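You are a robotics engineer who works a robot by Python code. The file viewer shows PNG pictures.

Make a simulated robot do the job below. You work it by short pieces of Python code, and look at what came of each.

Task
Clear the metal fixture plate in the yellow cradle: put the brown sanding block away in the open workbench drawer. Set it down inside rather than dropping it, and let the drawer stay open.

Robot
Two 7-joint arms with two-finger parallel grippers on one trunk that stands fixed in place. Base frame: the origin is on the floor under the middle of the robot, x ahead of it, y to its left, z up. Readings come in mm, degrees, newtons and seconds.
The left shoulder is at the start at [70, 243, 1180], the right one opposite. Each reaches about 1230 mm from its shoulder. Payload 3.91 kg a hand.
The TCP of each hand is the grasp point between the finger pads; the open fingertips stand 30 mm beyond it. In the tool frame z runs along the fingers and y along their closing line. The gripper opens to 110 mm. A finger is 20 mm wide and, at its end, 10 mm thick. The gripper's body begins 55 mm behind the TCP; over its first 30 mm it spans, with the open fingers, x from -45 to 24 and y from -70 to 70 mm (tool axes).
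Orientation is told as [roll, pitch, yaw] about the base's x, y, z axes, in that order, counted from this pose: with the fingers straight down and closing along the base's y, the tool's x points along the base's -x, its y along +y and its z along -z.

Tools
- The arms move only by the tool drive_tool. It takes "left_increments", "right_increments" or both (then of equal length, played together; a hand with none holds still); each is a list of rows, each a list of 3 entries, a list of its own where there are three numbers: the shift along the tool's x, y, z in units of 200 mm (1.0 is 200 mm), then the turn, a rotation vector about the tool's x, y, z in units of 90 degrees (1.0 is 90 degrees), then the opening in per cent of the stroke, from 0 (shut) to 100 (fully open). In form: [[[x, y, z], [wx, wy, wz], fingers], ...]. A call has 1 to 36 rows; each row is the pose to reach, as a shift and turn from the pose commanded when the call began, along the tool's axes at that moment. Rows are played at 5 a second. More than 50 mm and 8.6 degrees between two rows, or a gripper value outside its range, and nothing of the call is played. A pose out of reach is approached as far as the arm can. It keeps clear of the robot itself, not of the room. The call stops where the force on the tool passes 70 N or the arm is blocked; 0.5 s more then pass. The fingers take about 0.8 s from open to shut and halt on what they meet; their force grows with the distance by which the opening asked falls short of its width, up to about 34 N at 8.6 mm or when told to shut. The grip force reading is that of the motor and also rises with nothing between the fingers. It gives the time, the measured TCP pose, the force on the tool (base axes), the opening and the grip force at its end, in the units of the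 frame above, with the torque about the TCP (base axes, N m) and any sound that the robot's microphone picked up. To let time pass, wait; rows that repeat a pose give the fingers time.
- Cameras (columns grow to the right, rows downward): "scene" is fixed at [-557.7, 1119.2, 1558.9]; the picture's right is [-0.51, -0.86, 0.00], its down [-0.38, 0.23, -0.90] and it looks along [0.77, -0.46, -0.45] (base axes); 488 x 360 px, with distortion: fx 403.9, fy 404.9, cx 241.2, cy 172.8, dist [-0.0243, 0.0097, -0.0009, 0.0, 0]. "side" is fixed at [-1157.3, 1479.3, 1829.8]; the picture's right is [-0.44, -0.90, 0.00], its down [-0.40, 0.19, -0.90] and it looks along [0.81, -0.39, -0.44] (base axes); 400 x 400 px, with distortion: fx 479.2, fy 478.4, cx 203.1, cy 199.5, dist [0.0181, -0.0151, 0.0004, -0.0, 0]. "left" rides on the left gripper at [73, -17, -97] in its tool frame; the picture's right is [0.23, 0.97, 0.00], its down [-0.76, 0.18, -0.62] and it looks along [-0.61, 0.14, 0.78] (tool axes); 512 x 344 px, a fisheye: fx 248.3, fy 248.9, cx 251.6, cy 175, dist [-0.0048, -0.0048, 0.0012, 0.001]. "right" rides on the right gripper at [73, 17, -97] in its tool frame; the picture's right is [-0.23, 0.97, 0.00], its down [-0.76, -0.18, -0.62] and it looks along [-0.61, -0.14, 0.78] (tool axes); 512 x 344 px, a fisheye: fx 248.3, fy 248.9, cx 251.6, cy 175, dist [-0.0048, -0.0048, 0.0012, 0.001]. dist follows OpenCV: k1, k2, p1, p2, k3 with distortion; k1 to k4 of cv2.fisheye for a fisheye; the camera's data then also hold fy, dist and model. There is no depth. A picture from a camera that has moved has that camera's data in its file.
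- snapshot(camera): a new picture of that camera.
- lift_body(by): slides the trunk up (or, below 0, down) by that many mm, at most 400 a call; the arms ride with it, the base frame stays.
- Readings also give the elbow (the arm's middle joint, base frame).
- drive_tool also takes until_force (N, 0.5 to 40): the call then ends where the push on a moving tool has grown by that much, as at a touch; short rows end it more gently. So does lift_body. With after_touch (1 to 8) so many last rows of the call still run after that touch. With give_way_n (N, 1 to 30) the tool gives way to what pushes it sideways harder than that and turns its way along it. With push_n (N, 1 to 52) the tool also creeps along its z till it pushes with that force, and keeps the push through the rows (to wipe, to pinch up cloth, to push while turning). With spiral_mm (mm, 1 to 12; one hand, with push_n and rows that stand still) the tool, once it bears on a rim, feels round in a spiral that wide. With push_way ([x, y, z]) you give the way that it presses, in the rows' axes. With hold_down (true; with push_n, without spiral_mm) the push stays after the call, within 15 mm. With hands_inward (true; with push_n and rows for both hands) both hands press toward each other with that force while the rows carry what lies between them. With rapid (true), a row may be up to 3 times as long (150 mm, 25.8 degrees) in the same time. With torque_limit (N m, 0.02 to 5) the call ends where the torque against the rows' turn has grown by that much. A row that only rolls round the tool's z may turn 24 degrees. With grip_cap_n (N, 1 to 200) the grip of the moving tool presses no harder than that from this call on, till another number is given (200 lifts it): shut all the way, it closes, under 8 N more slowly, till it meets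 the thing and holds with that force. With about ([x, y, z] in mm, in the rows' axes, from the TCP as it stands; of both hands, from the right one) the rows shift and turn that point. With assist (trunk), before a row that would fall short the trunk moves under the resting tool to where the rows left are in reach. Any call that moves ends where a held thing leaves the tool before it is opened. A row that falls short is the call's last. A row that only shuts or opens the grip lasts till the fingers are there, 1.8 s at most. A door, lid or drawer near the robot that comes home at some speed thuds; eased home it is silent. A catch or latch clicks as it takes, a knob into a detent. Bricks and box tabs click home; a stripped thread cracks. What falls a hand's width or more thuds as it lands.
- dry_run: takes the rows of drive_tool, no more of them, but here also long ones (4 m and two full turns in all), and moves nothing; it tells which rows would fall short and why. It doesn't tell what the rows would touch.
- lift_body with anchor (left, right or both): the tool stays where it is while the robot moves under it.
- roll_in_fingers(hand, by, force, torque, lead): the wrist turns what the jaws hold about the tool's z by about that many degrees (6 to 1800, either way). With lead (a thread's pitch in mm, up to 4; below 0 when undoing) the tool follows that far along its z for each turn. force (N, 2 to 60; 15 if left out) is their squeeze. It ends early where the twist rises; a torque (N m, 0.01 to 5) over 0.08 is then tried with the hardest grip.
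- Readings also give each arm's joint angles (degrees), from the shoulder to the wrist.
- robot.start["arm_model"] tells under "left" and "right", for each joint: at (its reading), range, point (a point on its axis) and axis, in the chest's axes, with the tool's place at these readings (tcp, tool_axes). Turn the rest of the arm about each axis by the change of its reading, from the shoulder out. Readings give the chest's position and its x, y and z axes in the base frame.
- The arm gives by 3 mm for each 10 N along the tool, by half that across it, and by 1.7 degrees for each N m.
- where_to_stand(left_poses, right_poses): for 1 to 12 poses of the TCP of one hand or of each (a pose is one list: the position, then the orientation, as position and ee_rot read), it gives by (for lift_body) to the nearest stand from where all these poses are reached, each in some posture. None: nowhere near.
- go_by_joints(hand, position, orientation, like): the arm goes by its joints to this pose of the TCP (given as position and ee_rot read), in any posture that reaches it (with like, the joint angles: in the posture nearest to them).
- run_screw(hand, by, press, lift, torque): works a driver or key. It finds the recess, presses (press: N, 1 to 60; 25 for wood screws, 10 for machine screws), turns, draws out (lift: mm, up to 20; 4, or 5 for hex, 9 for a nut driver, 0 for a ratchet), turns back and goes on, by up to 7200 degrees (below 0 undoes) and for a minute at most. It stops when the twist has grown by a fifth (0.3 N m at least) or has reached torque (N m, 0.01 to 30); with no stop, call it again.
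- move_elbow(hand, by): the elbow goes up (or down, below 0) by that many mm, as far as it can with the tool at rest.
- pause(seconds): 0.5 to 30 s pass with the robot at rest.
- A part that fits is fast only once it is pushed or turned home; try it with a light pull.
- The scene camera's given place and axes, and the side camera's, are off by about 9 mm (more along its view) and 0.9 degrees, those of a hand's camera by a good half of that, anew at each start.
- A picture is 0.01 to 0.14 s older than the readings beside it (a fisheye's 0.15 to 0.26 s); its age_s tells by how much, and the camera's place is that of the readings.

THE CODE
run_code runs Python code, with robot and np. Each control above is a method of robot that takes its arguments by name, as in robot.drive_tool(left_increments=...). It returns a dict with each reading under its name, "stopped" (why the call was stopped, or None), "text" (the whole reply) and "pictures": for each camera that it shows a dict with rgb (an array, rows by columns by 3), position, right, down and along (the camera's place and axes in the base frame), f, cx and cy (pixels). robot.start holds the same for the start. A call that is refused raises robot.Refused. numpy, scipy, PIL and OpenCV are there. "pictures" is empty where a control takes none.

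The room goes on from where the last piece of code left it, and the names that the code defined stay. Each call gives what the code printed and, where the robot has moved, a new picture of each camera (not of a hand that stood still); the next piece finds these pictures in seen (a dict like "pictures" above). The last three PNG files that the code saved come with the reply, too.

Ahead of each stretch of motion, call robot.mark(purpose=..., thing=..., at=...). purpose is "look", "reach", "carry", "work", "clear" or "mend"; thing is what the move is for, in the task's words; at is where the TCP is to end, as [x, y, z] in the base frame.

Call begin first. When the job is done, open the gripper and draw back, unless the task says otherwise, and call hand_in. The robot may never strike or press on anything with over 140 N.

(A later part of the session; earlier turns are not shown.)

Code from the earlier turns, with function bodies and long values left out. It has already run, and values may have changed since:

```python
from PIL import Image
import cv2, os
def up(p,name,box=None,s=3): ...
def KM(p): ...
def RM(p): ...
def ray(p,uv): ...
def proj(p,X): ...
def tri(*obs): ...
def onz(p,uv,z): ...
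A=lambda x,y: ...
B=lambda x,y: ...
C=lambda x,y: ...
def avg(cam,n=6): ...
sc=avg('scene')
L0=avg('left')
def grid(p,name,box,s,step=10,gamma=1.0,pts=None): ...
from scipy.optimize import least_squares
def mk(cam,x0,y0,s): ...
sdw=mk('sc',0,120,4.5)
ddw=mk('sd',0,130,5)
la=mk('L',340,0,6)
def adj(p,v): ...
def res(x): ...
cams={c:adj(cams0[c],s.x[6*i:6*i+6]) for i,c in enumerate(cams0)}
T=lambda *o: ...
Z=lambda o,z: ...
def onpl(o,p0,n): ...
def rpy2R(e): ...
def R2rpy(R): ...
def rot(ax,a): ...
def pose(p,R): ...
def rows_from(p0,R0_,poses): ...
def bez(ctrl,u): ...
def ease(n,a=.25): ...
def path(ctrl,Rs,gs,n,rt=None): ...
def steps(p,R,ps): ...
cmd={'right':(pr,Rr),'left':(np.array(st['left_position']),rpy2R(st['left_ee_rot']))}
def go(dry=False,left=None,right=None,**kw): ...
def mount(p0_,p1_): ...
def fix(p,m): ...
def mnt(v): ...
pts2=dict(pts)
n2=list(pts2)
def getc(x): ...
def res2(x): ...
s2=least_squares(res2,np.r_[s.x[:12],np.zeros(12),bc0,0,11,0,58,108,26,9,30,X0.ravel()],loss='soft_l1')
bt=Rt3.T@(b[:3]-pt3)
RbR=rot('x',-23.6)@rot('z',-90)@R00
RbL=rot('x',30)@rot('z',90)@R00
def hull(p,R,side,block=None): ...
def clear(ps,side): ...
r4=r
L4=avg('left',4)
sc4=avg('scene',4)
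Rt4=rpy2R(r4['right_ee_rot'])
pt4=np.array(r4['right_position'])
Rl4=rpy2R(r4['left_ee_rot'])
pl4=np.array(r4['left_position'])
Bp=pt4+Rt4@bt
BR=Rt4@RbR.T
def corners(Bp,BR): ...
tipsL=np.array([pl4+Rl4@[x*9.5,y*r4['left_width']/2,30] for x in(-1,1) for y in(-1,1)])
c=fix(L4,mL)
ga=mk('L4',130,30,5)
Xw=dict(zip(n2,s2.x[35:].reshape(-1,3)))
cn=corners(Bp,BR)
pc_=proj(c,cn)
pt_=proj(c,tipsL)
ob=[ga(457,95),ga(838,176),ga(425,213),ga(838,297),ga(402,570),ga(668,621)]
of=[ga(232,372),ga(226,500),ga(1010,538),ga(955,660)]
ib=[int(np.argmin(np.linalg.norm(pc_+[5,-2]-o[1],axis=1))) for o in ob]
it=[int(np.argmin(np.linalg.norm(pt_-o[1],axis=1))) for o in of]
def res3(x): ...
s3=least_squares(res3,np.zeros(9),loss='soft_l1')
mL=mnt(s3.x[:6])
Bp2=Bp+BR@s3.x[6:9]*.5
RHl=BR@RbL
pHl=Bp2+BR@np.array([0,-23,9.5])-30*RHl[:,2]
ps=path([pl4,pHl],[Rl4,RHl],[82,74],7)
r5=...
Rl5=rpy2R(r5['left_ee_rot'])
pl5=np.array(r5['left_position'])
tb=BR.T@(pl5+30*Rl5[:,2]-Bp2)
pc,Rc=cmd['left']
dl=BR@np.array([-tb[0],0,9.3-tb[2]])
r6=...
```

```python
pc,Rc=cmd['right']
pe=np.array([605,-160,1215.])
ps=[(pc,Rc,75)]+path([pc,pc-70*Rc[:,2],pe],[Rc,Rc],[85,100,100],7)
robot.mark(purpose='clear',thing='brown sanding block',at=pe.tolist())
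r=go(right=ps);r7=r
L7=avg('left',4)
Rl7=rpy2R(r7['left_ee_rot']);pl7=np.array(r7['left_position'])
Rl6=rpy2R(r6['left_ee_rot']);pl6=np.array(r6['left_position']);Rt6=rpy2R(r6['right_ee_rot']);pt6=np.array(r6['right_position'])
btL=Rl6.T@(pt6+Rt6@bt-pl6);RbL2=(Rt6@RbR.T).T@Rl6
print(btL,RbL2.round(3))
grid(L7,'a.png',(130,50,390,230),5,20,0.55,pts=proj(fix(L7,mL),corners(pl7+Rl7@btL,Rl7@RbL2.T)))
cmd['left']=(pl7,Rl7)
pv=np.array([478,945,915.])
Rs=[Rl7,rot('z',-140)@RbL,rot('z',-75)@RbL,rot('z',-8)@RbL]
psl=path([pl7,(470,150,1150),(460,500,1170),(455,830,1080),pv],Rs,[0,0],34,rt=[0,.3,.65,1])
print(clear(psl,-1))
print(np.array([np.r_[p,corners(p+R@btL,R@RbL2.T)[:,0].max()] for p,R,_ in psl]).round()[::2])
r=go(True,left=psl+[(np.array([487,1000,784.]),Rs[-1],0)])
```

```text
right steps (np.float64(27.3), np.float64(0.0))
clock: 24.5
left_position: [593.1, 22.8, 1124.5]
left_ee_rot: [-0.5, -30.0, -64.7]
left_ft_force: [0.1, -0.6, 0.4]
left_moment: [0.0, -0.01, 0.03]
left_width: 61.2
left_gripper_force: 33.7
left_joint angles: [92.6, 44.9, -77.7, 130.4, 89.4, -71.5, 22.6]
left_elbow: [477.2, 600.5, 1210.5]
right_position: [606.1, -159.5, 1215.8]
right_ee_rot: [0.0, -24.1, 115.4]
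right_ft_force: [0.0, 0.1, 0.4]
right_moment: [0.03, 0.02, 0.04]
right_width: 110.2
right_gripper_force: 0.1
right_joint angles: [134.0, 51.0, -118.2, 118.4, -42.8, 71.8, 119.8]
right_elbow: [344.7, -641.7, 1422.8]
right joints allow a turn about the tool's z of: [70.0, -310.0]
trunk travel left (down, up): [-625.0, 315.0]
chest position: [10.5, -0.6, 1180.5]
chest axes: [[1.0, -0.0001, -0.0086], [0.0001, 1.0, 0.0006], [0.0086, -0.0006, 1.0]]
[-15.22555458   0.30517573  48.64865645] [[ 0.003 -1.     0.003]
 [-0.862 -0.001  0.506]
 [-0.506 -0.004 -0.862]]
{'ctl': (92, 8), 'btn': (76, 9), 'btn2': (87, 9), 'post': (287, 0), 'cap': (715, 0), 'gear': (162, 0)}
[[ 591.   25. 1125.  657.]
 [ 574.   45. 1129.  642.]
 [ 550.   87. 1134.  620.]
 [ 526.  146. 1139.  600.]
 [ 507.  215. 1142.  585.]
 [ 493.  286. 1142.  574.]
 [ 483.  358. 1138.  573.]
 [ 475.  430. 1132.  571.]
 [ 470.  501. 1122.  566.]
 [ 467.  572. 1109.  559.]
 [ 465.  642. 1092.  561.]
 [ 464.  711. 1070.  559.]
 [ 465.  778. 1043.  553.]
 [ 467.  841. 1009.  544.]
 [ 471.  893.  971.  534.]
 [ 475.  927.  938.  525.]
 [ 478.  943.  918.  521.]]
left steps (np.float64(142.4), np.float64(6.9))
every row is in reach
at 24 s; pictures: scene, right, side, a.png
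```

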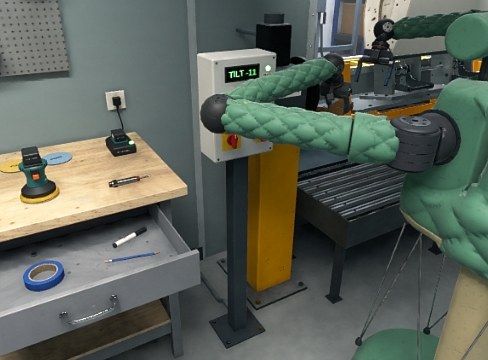

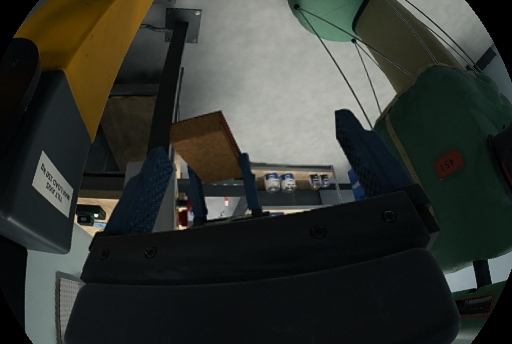

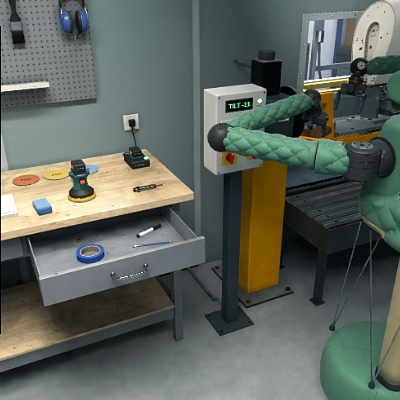

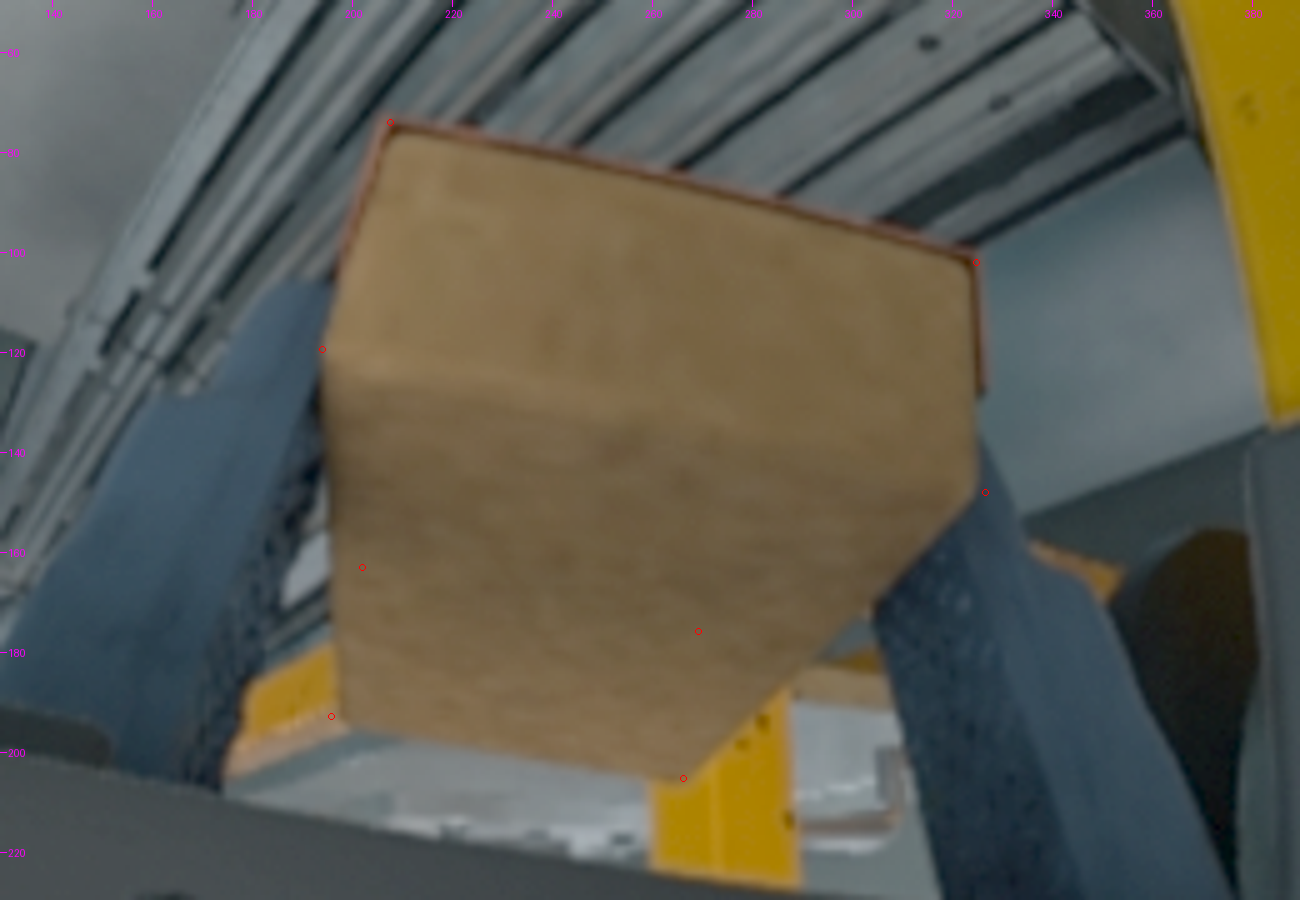

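```python
pv=np.array([475,925,915.])
Rs[-1]=rot('z',-8)@RbL2
psl=path([pl7,(455,140,1150),(450,500,1180),(450,820,1080),pv],Rs,[0,0],33,rt=[0,.3,.65,1])
print(clear(psl,-1))
r=go(True,left=psl)
if 'every row' in r['text']:
    robot.mark(purpose='carry',thing='brown sanding block',at=pv.tolist())
    r=go(left=psl);r8=r
```

```text
{'ctl': (101, 8), 'btn': (86, 9), 'btn2': (97, 9), 'post': (287, 0), 'cap': (715, 0), 'gear': (162, 0)}
left steps (np.float64(36.9), np.float64(7.1))
left hand would fall short: row 10, 11, 12, 13 (row 10: joint 4 at its end (1 is at the shoulder); short by 26.0 mm and 1.0 degrees; another posture of the arm reaches the last pose; with assist the robot looks for a place from which the rows are in reach)
at 24 s; pictures: scene, side
```

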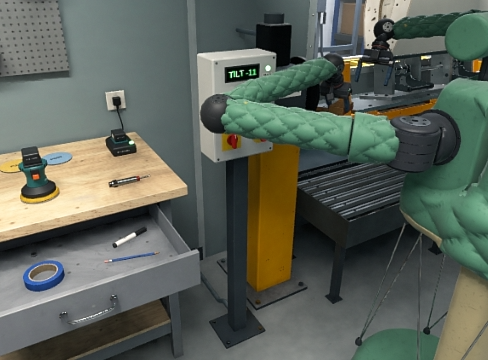

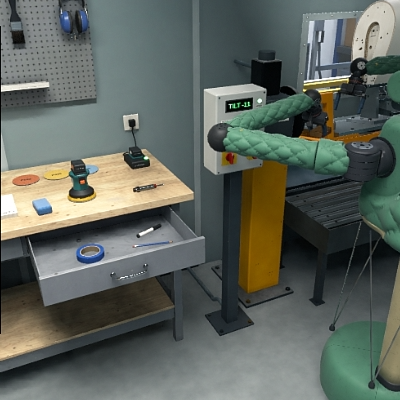

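```python
Rs[1]=rot('z',-146)@RbL
psl=path([pl7,(478,150,1165),(465,500,1190),(455,820,1085),pv],Rs,[0,0],33,rt=[0,.3,.65,1])
print(clear(psl,-1),min(np.linalg.norm(p-190*R[:,2]-[70,243,1180]) for p,R,_ in psl))
r=go(True,left=psl)
if 'every row' in r['text']:
    robot.mark(purpose='carry',thing='brown sanding block',at=pv.tolist())
    r=go(left=psl);r8=r
```

```text
{'ctl': (87, 8), 'btn': (80, 9), 'btn2': (86, 9), 'post': (287, 0), 'cap': (715, 0), 'gear': (162, 0)} 415.4056630266634
left steps (np.float64(36.8), np.float64(7.5))
every row is in reach
left steps (np.float64(36.8), np.float64(7.5))
clock: 32.1
left_position: [473.8, 924.5, 919.1]
left_ee_rot: [-0.6, -30.3, 82.4]
left_ft_force: [0.0, -0.4, 0.1]
left_moment: [-0.02, -0.03, -0.02]
left_width: 61.2
left_gripper_force: 34.6
left_joint angles: [79.7, 104.9, -92.3, 103.0, 58.6, -73.7, 88.4]
left_elbow: [-29.1, 774.0, 1198.2]
right_position: [607.0, -158.2, 1214.9]
right_ee_rot: [0.1, -24.0, 115.2]
right_ft_force: [-0.6, 0.0, -0.1]
right_moment: [0.0, -0.01, 0.0]
right_width: 110.2
right_gripper_force: 0.0
right_joint angles: [133.7, 51.0, -118.3, 117.9, -42.8, 72.0, 119.4]
right_elbow: [347.2, -640.4, 1420.1]
left joints allow a turn about the tool's z of: [260.0, -80.0]
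trunk travel left (down, up): [-625.0, 315.0]
chest position: [6.4, 4.0, 1178.9]
chest axes: [[1.0, 0.0, -0.0056], [0.0, 1.0, -0.0028], [0.0056, 0.0028, 1.0]]
at 32 s; pictures: scene, left, side
```

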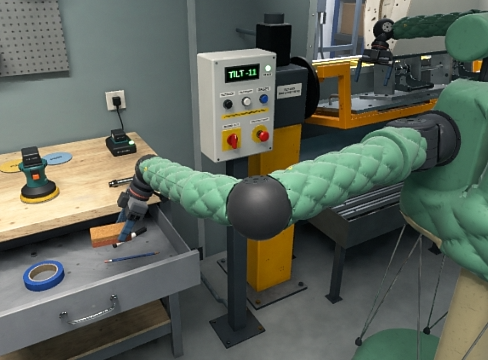

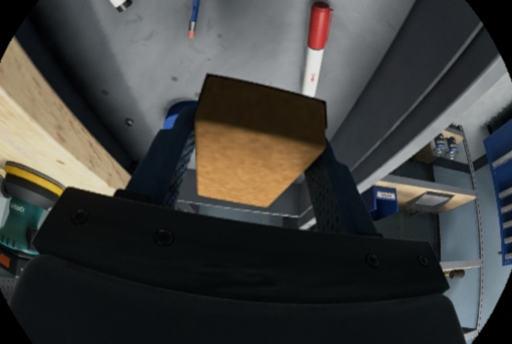

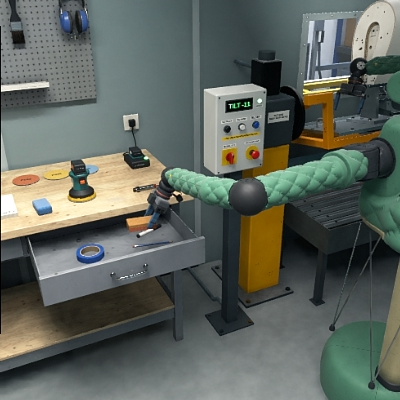

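```python
L8=avg('left',4);cams['L8']=fix(L8,mL);cams['L']=fix(L0,mL)
Pb=np.array([488,1028,748.]);PR=rot('z',0)
grid(L8,'a.png',(90,0,400,150),4,20,0.7,pts=proj(cams['L8'],corners(Pb,PR)[::2]))
def ortho(c,z):
    xs,ys=np.meshgrid(np.arange(680,320,-1.),np.arange(1300,760,-1.),indexing='ij')
    uv=proj(c,np.stack([xs.ravel(),ys.ravel(),np.full(xs.size,z)],1)).astype(np.float32).reshape(*xs.shape,2)
    im=cv2.remap(c['rgb'],uv[...,0],uv[...,1],cv2.INTER_CUBIC)
    q=corners(Pb,PR)[[0,2,6,4]]
    cv2.polylines(im,[np.stack([1300-q[:,1],680-q[:,0]],1).round().astype(np.int32)],True,(0,255,0))
    return im
Image.fromarray(np.vstack([np.hstack([ortho(cams['L8'],752),ortho(cams['L'],752)]),np.hstack([ortho(cams['sc'],752),ortho(cams['sd'],752)])])).save('b.png')
```

```text
at 32 s; pictures: a.png, b.png
```

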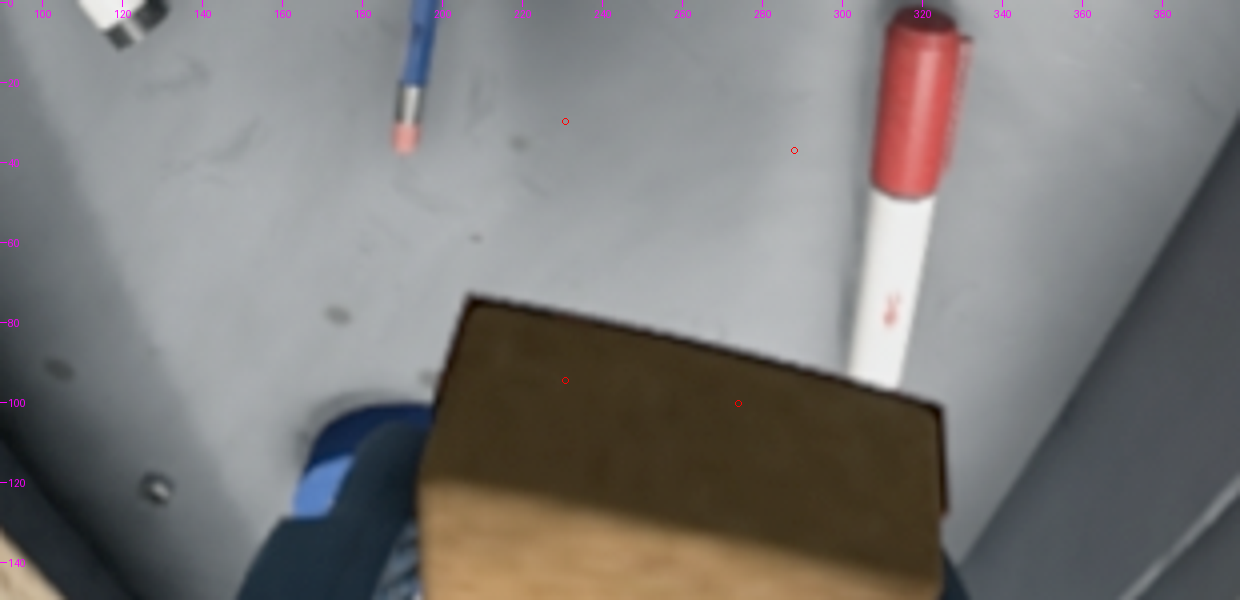

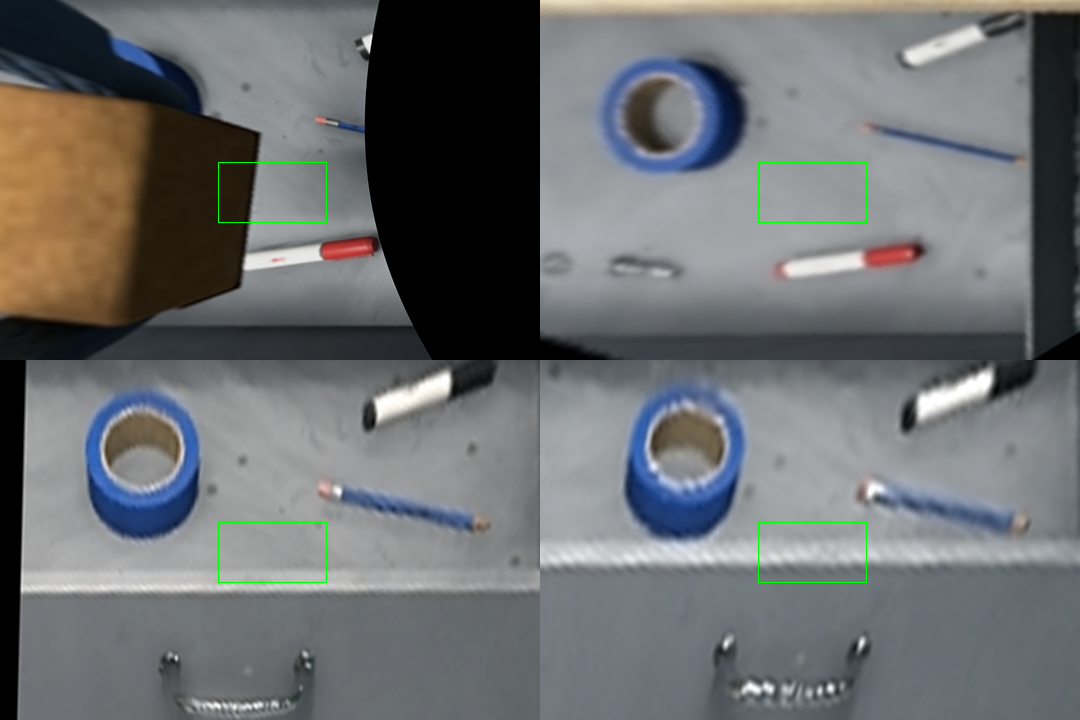

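```python
ha=mk('L8',90,0,4)
f1=T(ha(337,315),la(673,647),sdw(350,649),ddw(563,589));f2=T(ha(405,146),la(622,545),sdw(476,637),ddw(668,583))
print(f1,f2)
zf=(f1[0][2]+f2[0][2]-3.7)/2;print('floor',zf)
pl8=np.array(r8['left_position']);Rl8=rpy2R(r8['left_ee_rot']);cmd['left']=(pl8,Rl8)
Rp=rot('z',-2)@RbL2;pp=np.array([497,1030,zf])-Rp@btL
pa_=pp+[0,0,14]
ps=path([pl8,pl8+[15,60,-15],pa_+[0,0,70],pa_],[Rl8,Rp,Rp],[0,0],11,rt=[0,.7,1])
if 740<zf<756:
    robot.mark(purpose='carry',thing='brown sanding block',at=pp.round().tolist())
    r=go(left=ps)
    if not r['stopped']:
        r=go(left=[(pa_-[0,0,2.5*i],Rp,0) for i in range(1,10)],until_force=2.5)
    r9=r
```

```text
(array([ 591.3, 1057.8,  745.5]), [5.0, 3.4, 1.0, 1.0]) (array([555.4, 977.7, 750.7]), [6.5, 3.0, 1.3, 2.3])
floor 746.25
left steps (np.float64(17.7), np.float64(0.9))
clock: 34.8
left_position: [496.9, 996.5, 794.5]
left_ee_rot: [-0.2, -30.5, 88.1]
left_ft_force: [0.1, 0.3, 0.4]
left_moment: [-0.03, -0.02, -0.03]
left_width: 61.2
left_gripper_force: 33.9
left_joint angles: [74.4, 96.0, -100.2, 87.1, 58.8, -61.8, 94.3]
left_elbow: [47.4, 785.4, 1177.4]
right_position: [606.9, -158.2, 1214.9]
right_ee_rot: [0.1, -24.0, 115.3]
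right_ft_force: [0.5, 0.1, -0.1]
right_moment: [0.03, 0.0, -0.04]
right_width: 110.2
right_gripper_force: 0.1
right_joint angles: [133.7, 51.1, -118.3, 118.0, -42.8, 72.0, 119.4]
right_elbow: [346.3, -645.2, 1418.4]
left joints allow a turn about the tool's z of: [260.0, -70.0]
trunk travel left (down, up): [-625.0, 315.0]
chest position: [7.4, 3.4, 1177.3]
chest axes: [[1.0, 0.0, -0.0061], [0.0, 1.0, -0.0031], [0.0061, 0.0031, 1.0]]
left steps (np.float64(2.5), np.float64(0.0))
clock: 36.5
left_position: [497.2, 996.6, 784.0]
left_ee_rot: [-0.3, -30.4, 88.2]
left_ft_force: [0.3, 0.4, -0.4]
left_moment: [-0.02, -0.03, -0.01]
left_width: 61.2
left_gripper_force: 33.6
left_joint angles: [73.5, 95.5, -100.6, 86.7, 58.7, -60.7, 95.2]
left_elbow: [53.2, 782.4, 1178.0]
right_position: [607.1, -158.1, 1214.8]
right_ee_rot: [0.1, -24.0, 115.2]
right_ft_force: [-1.1, -0.6, 0.2]
right_moment: [0.02, 0.02, -0.01]
right_width: 110.2
right_gripper_force: 0.0
right_joint angles: [133.7, 51.1, -118.3, 118.0, -42.8, 72.0, 119.4]
right_elbow: [346.3, -645.2, 1418.4]
left joints allow a turn about the tool's z of: [260.0, -70.0]
trunk travel left (down, up): [-625.0, 315.0]
chest position: [7.5, 3.4, 1177.3]
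chest axes: [[1.0, 0.0, -0.0062], [0.0, 1.0, -0.003], [0.0062, 0.003, 1.0]]
stopped in row 6 (left hand): the force on the tool changed by as much as was asked; the commanded pose now lies on the row's line, as far along as the tool got
at 36 s; pictures: scene, left, side
```

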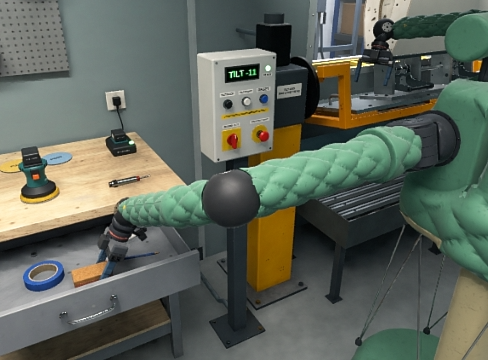

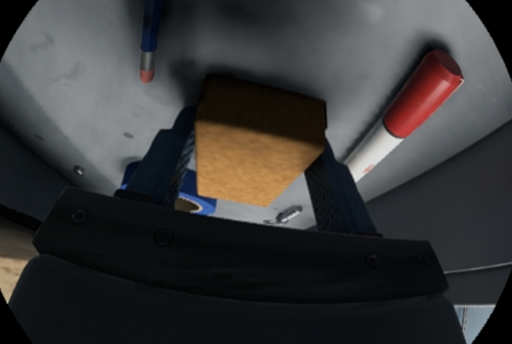

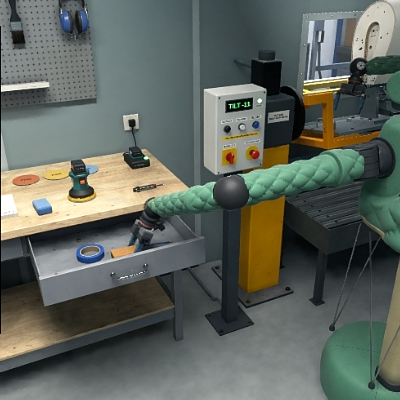

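```python
L9=avg('left',4);cams['L9']=fix(L9,mL)
pl9=np.array(r9['left_position']);Rl9=rpy2R(r9['left_ee_rot'])
print(corners(pl9+Rl9@btL,Rl9@RbL2.T)[::2].round(1))
print(T(ha(337,315),('L9',(128.5,135))),T(ha(405,140),('L9',(146.5,76))),T(ha(155,489),('L9',(78.5,170))),T(ha(60,369),('L9',(40,137))))
grid(L9,'a.png',(10,0,350,210),3.7,20,0.6)
```

```text
[[ 466.7  981.2  749.7]
 [ 470.6 1089.5  749.7]
 [ 526.1  979.1  749.7]
 [ 529.9 1087.5  749.7]]
(array([ 593.9, 1057.4,  749.4]), [1.0, 1.0]) (array([558.2, 977.3, 756.5]), [0.6, 0.6]) (array([ 709.8, 1176.7,  752.4]), [1.3, 1.3]) (array([ 727.4, 1097. ,  747.3]), [1.7, 1.7])
at 36 s; pictures: a.png
```

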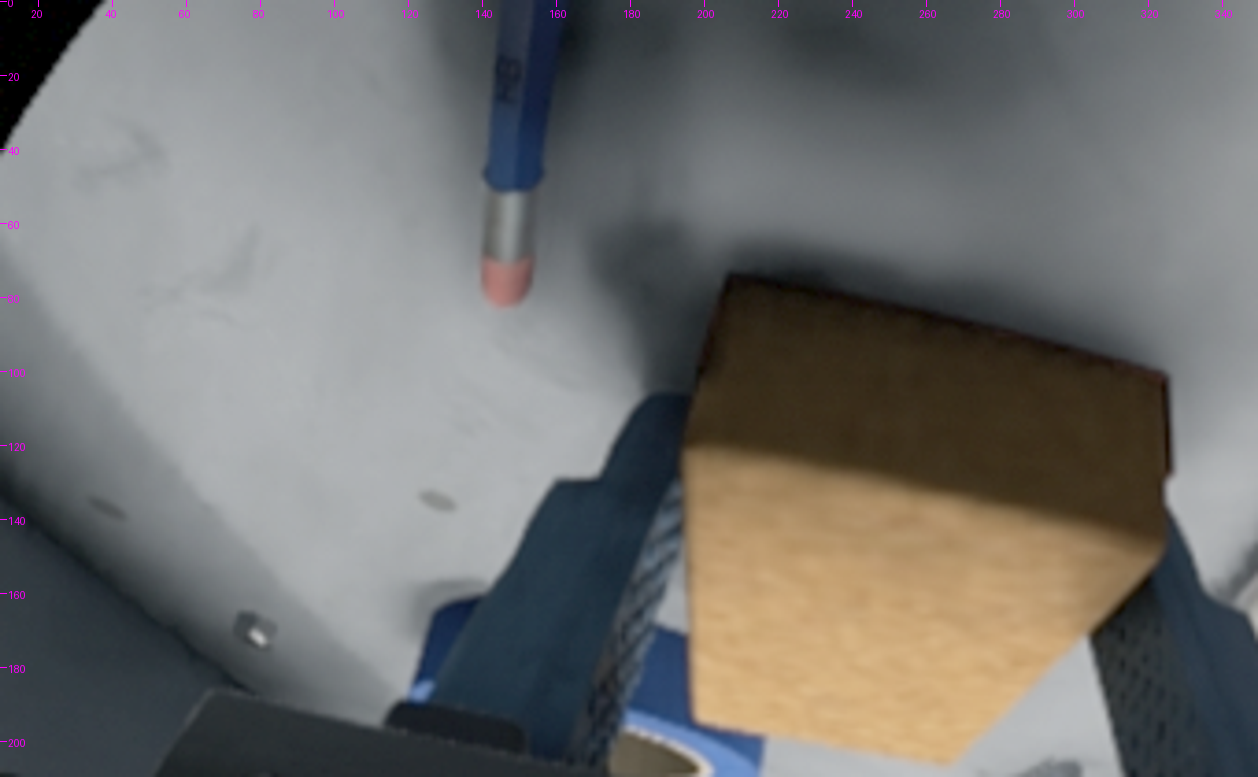

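```python
pc,Rc=cmd['left']
pe=np.array([455,915,1000.])
ps=[(pc,Rc,68),(pc,Rc,68)]+path([pc,pc+[0,-15,110],pe],[Rc,Rc],[68,68,100,100],10)
robot.mark(purpose='clear',thing='brown sanding block',at=pe.tolist())
r=go(left=ps)
scE=avg('scene',4);sdE=avg('side',4)
def pair(a,b_,box,s,name):
    ims=[np.array(Image.fromarray(p['rgb']).crop(box).resize((int((box[2]-box[0])*s),int((box[3]-box[1])*s)),Image.BICUBIC)) for p in(a,b_)]
    Image.fromarray(np.hstack(ims)).save(name)
pair(sc,scE,(0,120,220,360),3,'a.png');pair(sc,scE,(190,0,450,180),2.7,'b.png')
```

```text
left steps (np.float64(29.0), np.float64(0.0))
clock: 39.6
left_position: [457.1, 914.2, 1000.4]
left_ee_rot: [-0.3, -30.3, 88.5]
left_ft_force: [-0.3, -0.2, 0.0]
left_moment: [-0.01, 0.01, 0.01]
left_width: 110.1
left_gripper_force: 0.0
left_joint angles: [82.0, 106.9, -85.4, 106.0, 60.8, -85.1, 90.0]
left_elbow: [-49.3, 774.4, 1199.5]
right_position: [607.4, -158.0, 1214.7]
right_ee_rot: [0.1, -24.0, 115.2]
right_ft_force: [0.0, 0.4, -0.6]
right_moment: [0.02, 0.01, -0.02]
right_width: 110.2
right_gripper_force: 0.0
right_joint angles: [133.5, 51.0, -118.3, 117.9, -42.8, 71.9, 119.4]
right_elbow: [346.8, -642.0, 1420.5]
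left joints allow a turn about the tool's z of: [260.0, -80.0]
trunk travel left (down, up): [-625.0, 315.0]
chest position: [6.4, 3.3, 1180.1]
chest axes: [[1.0, 0.0, -0.0055], [0.0, 1.0, -0.0027], [0.0055, 0.0027, 1.0]]
at 40 s; pictures: scene, left, side, a.png, b.png
```

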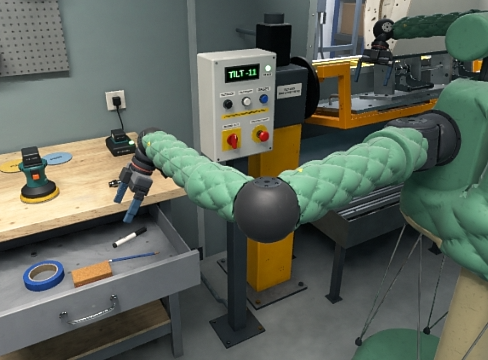

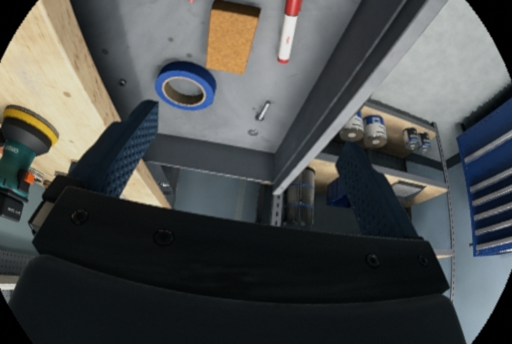

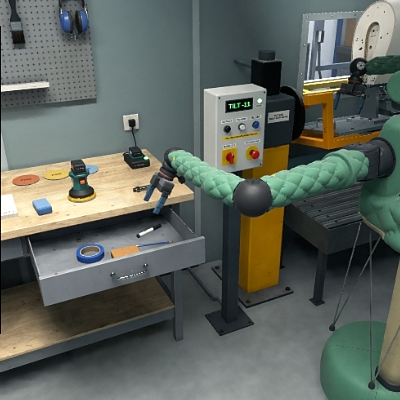

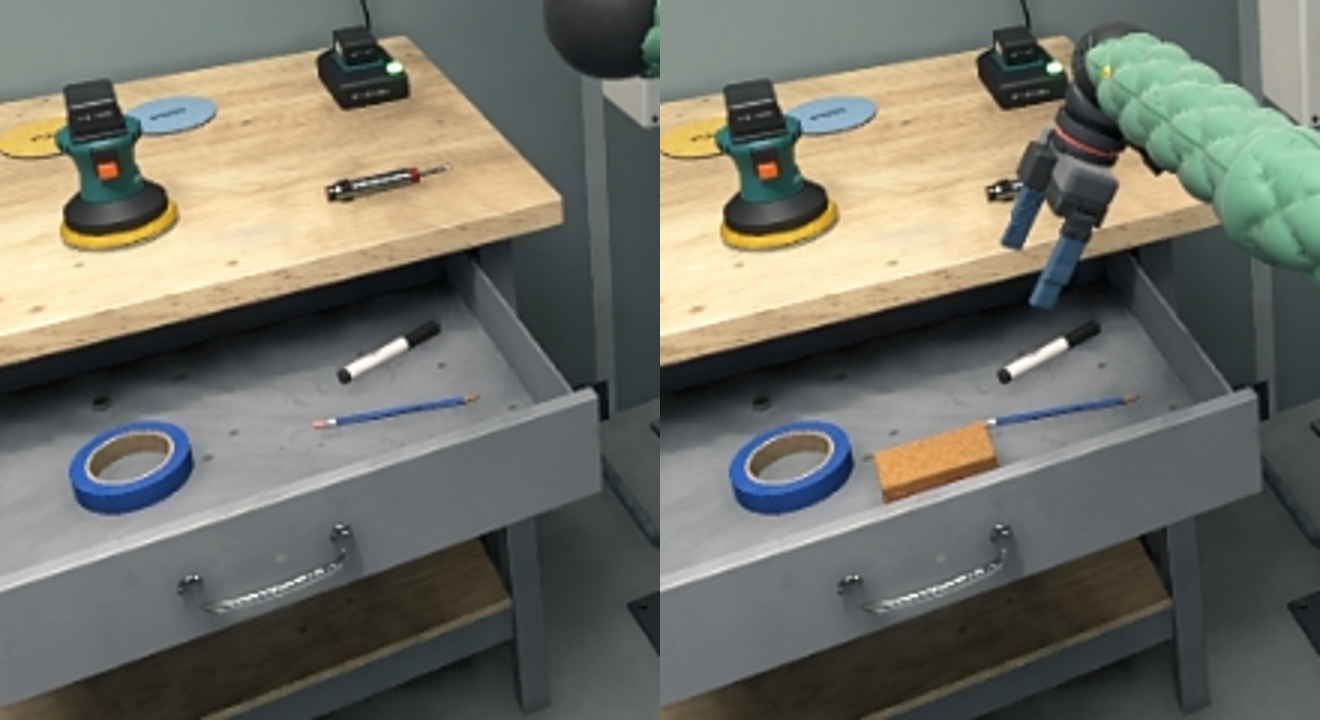

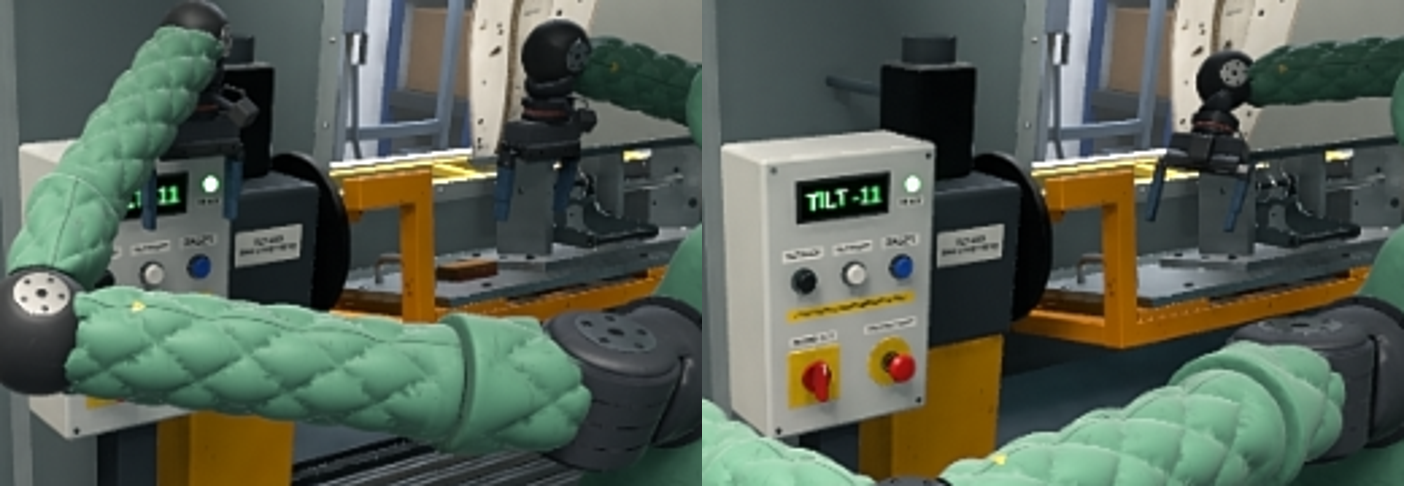

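Request:
hand_in()

```text
Handed in.
```

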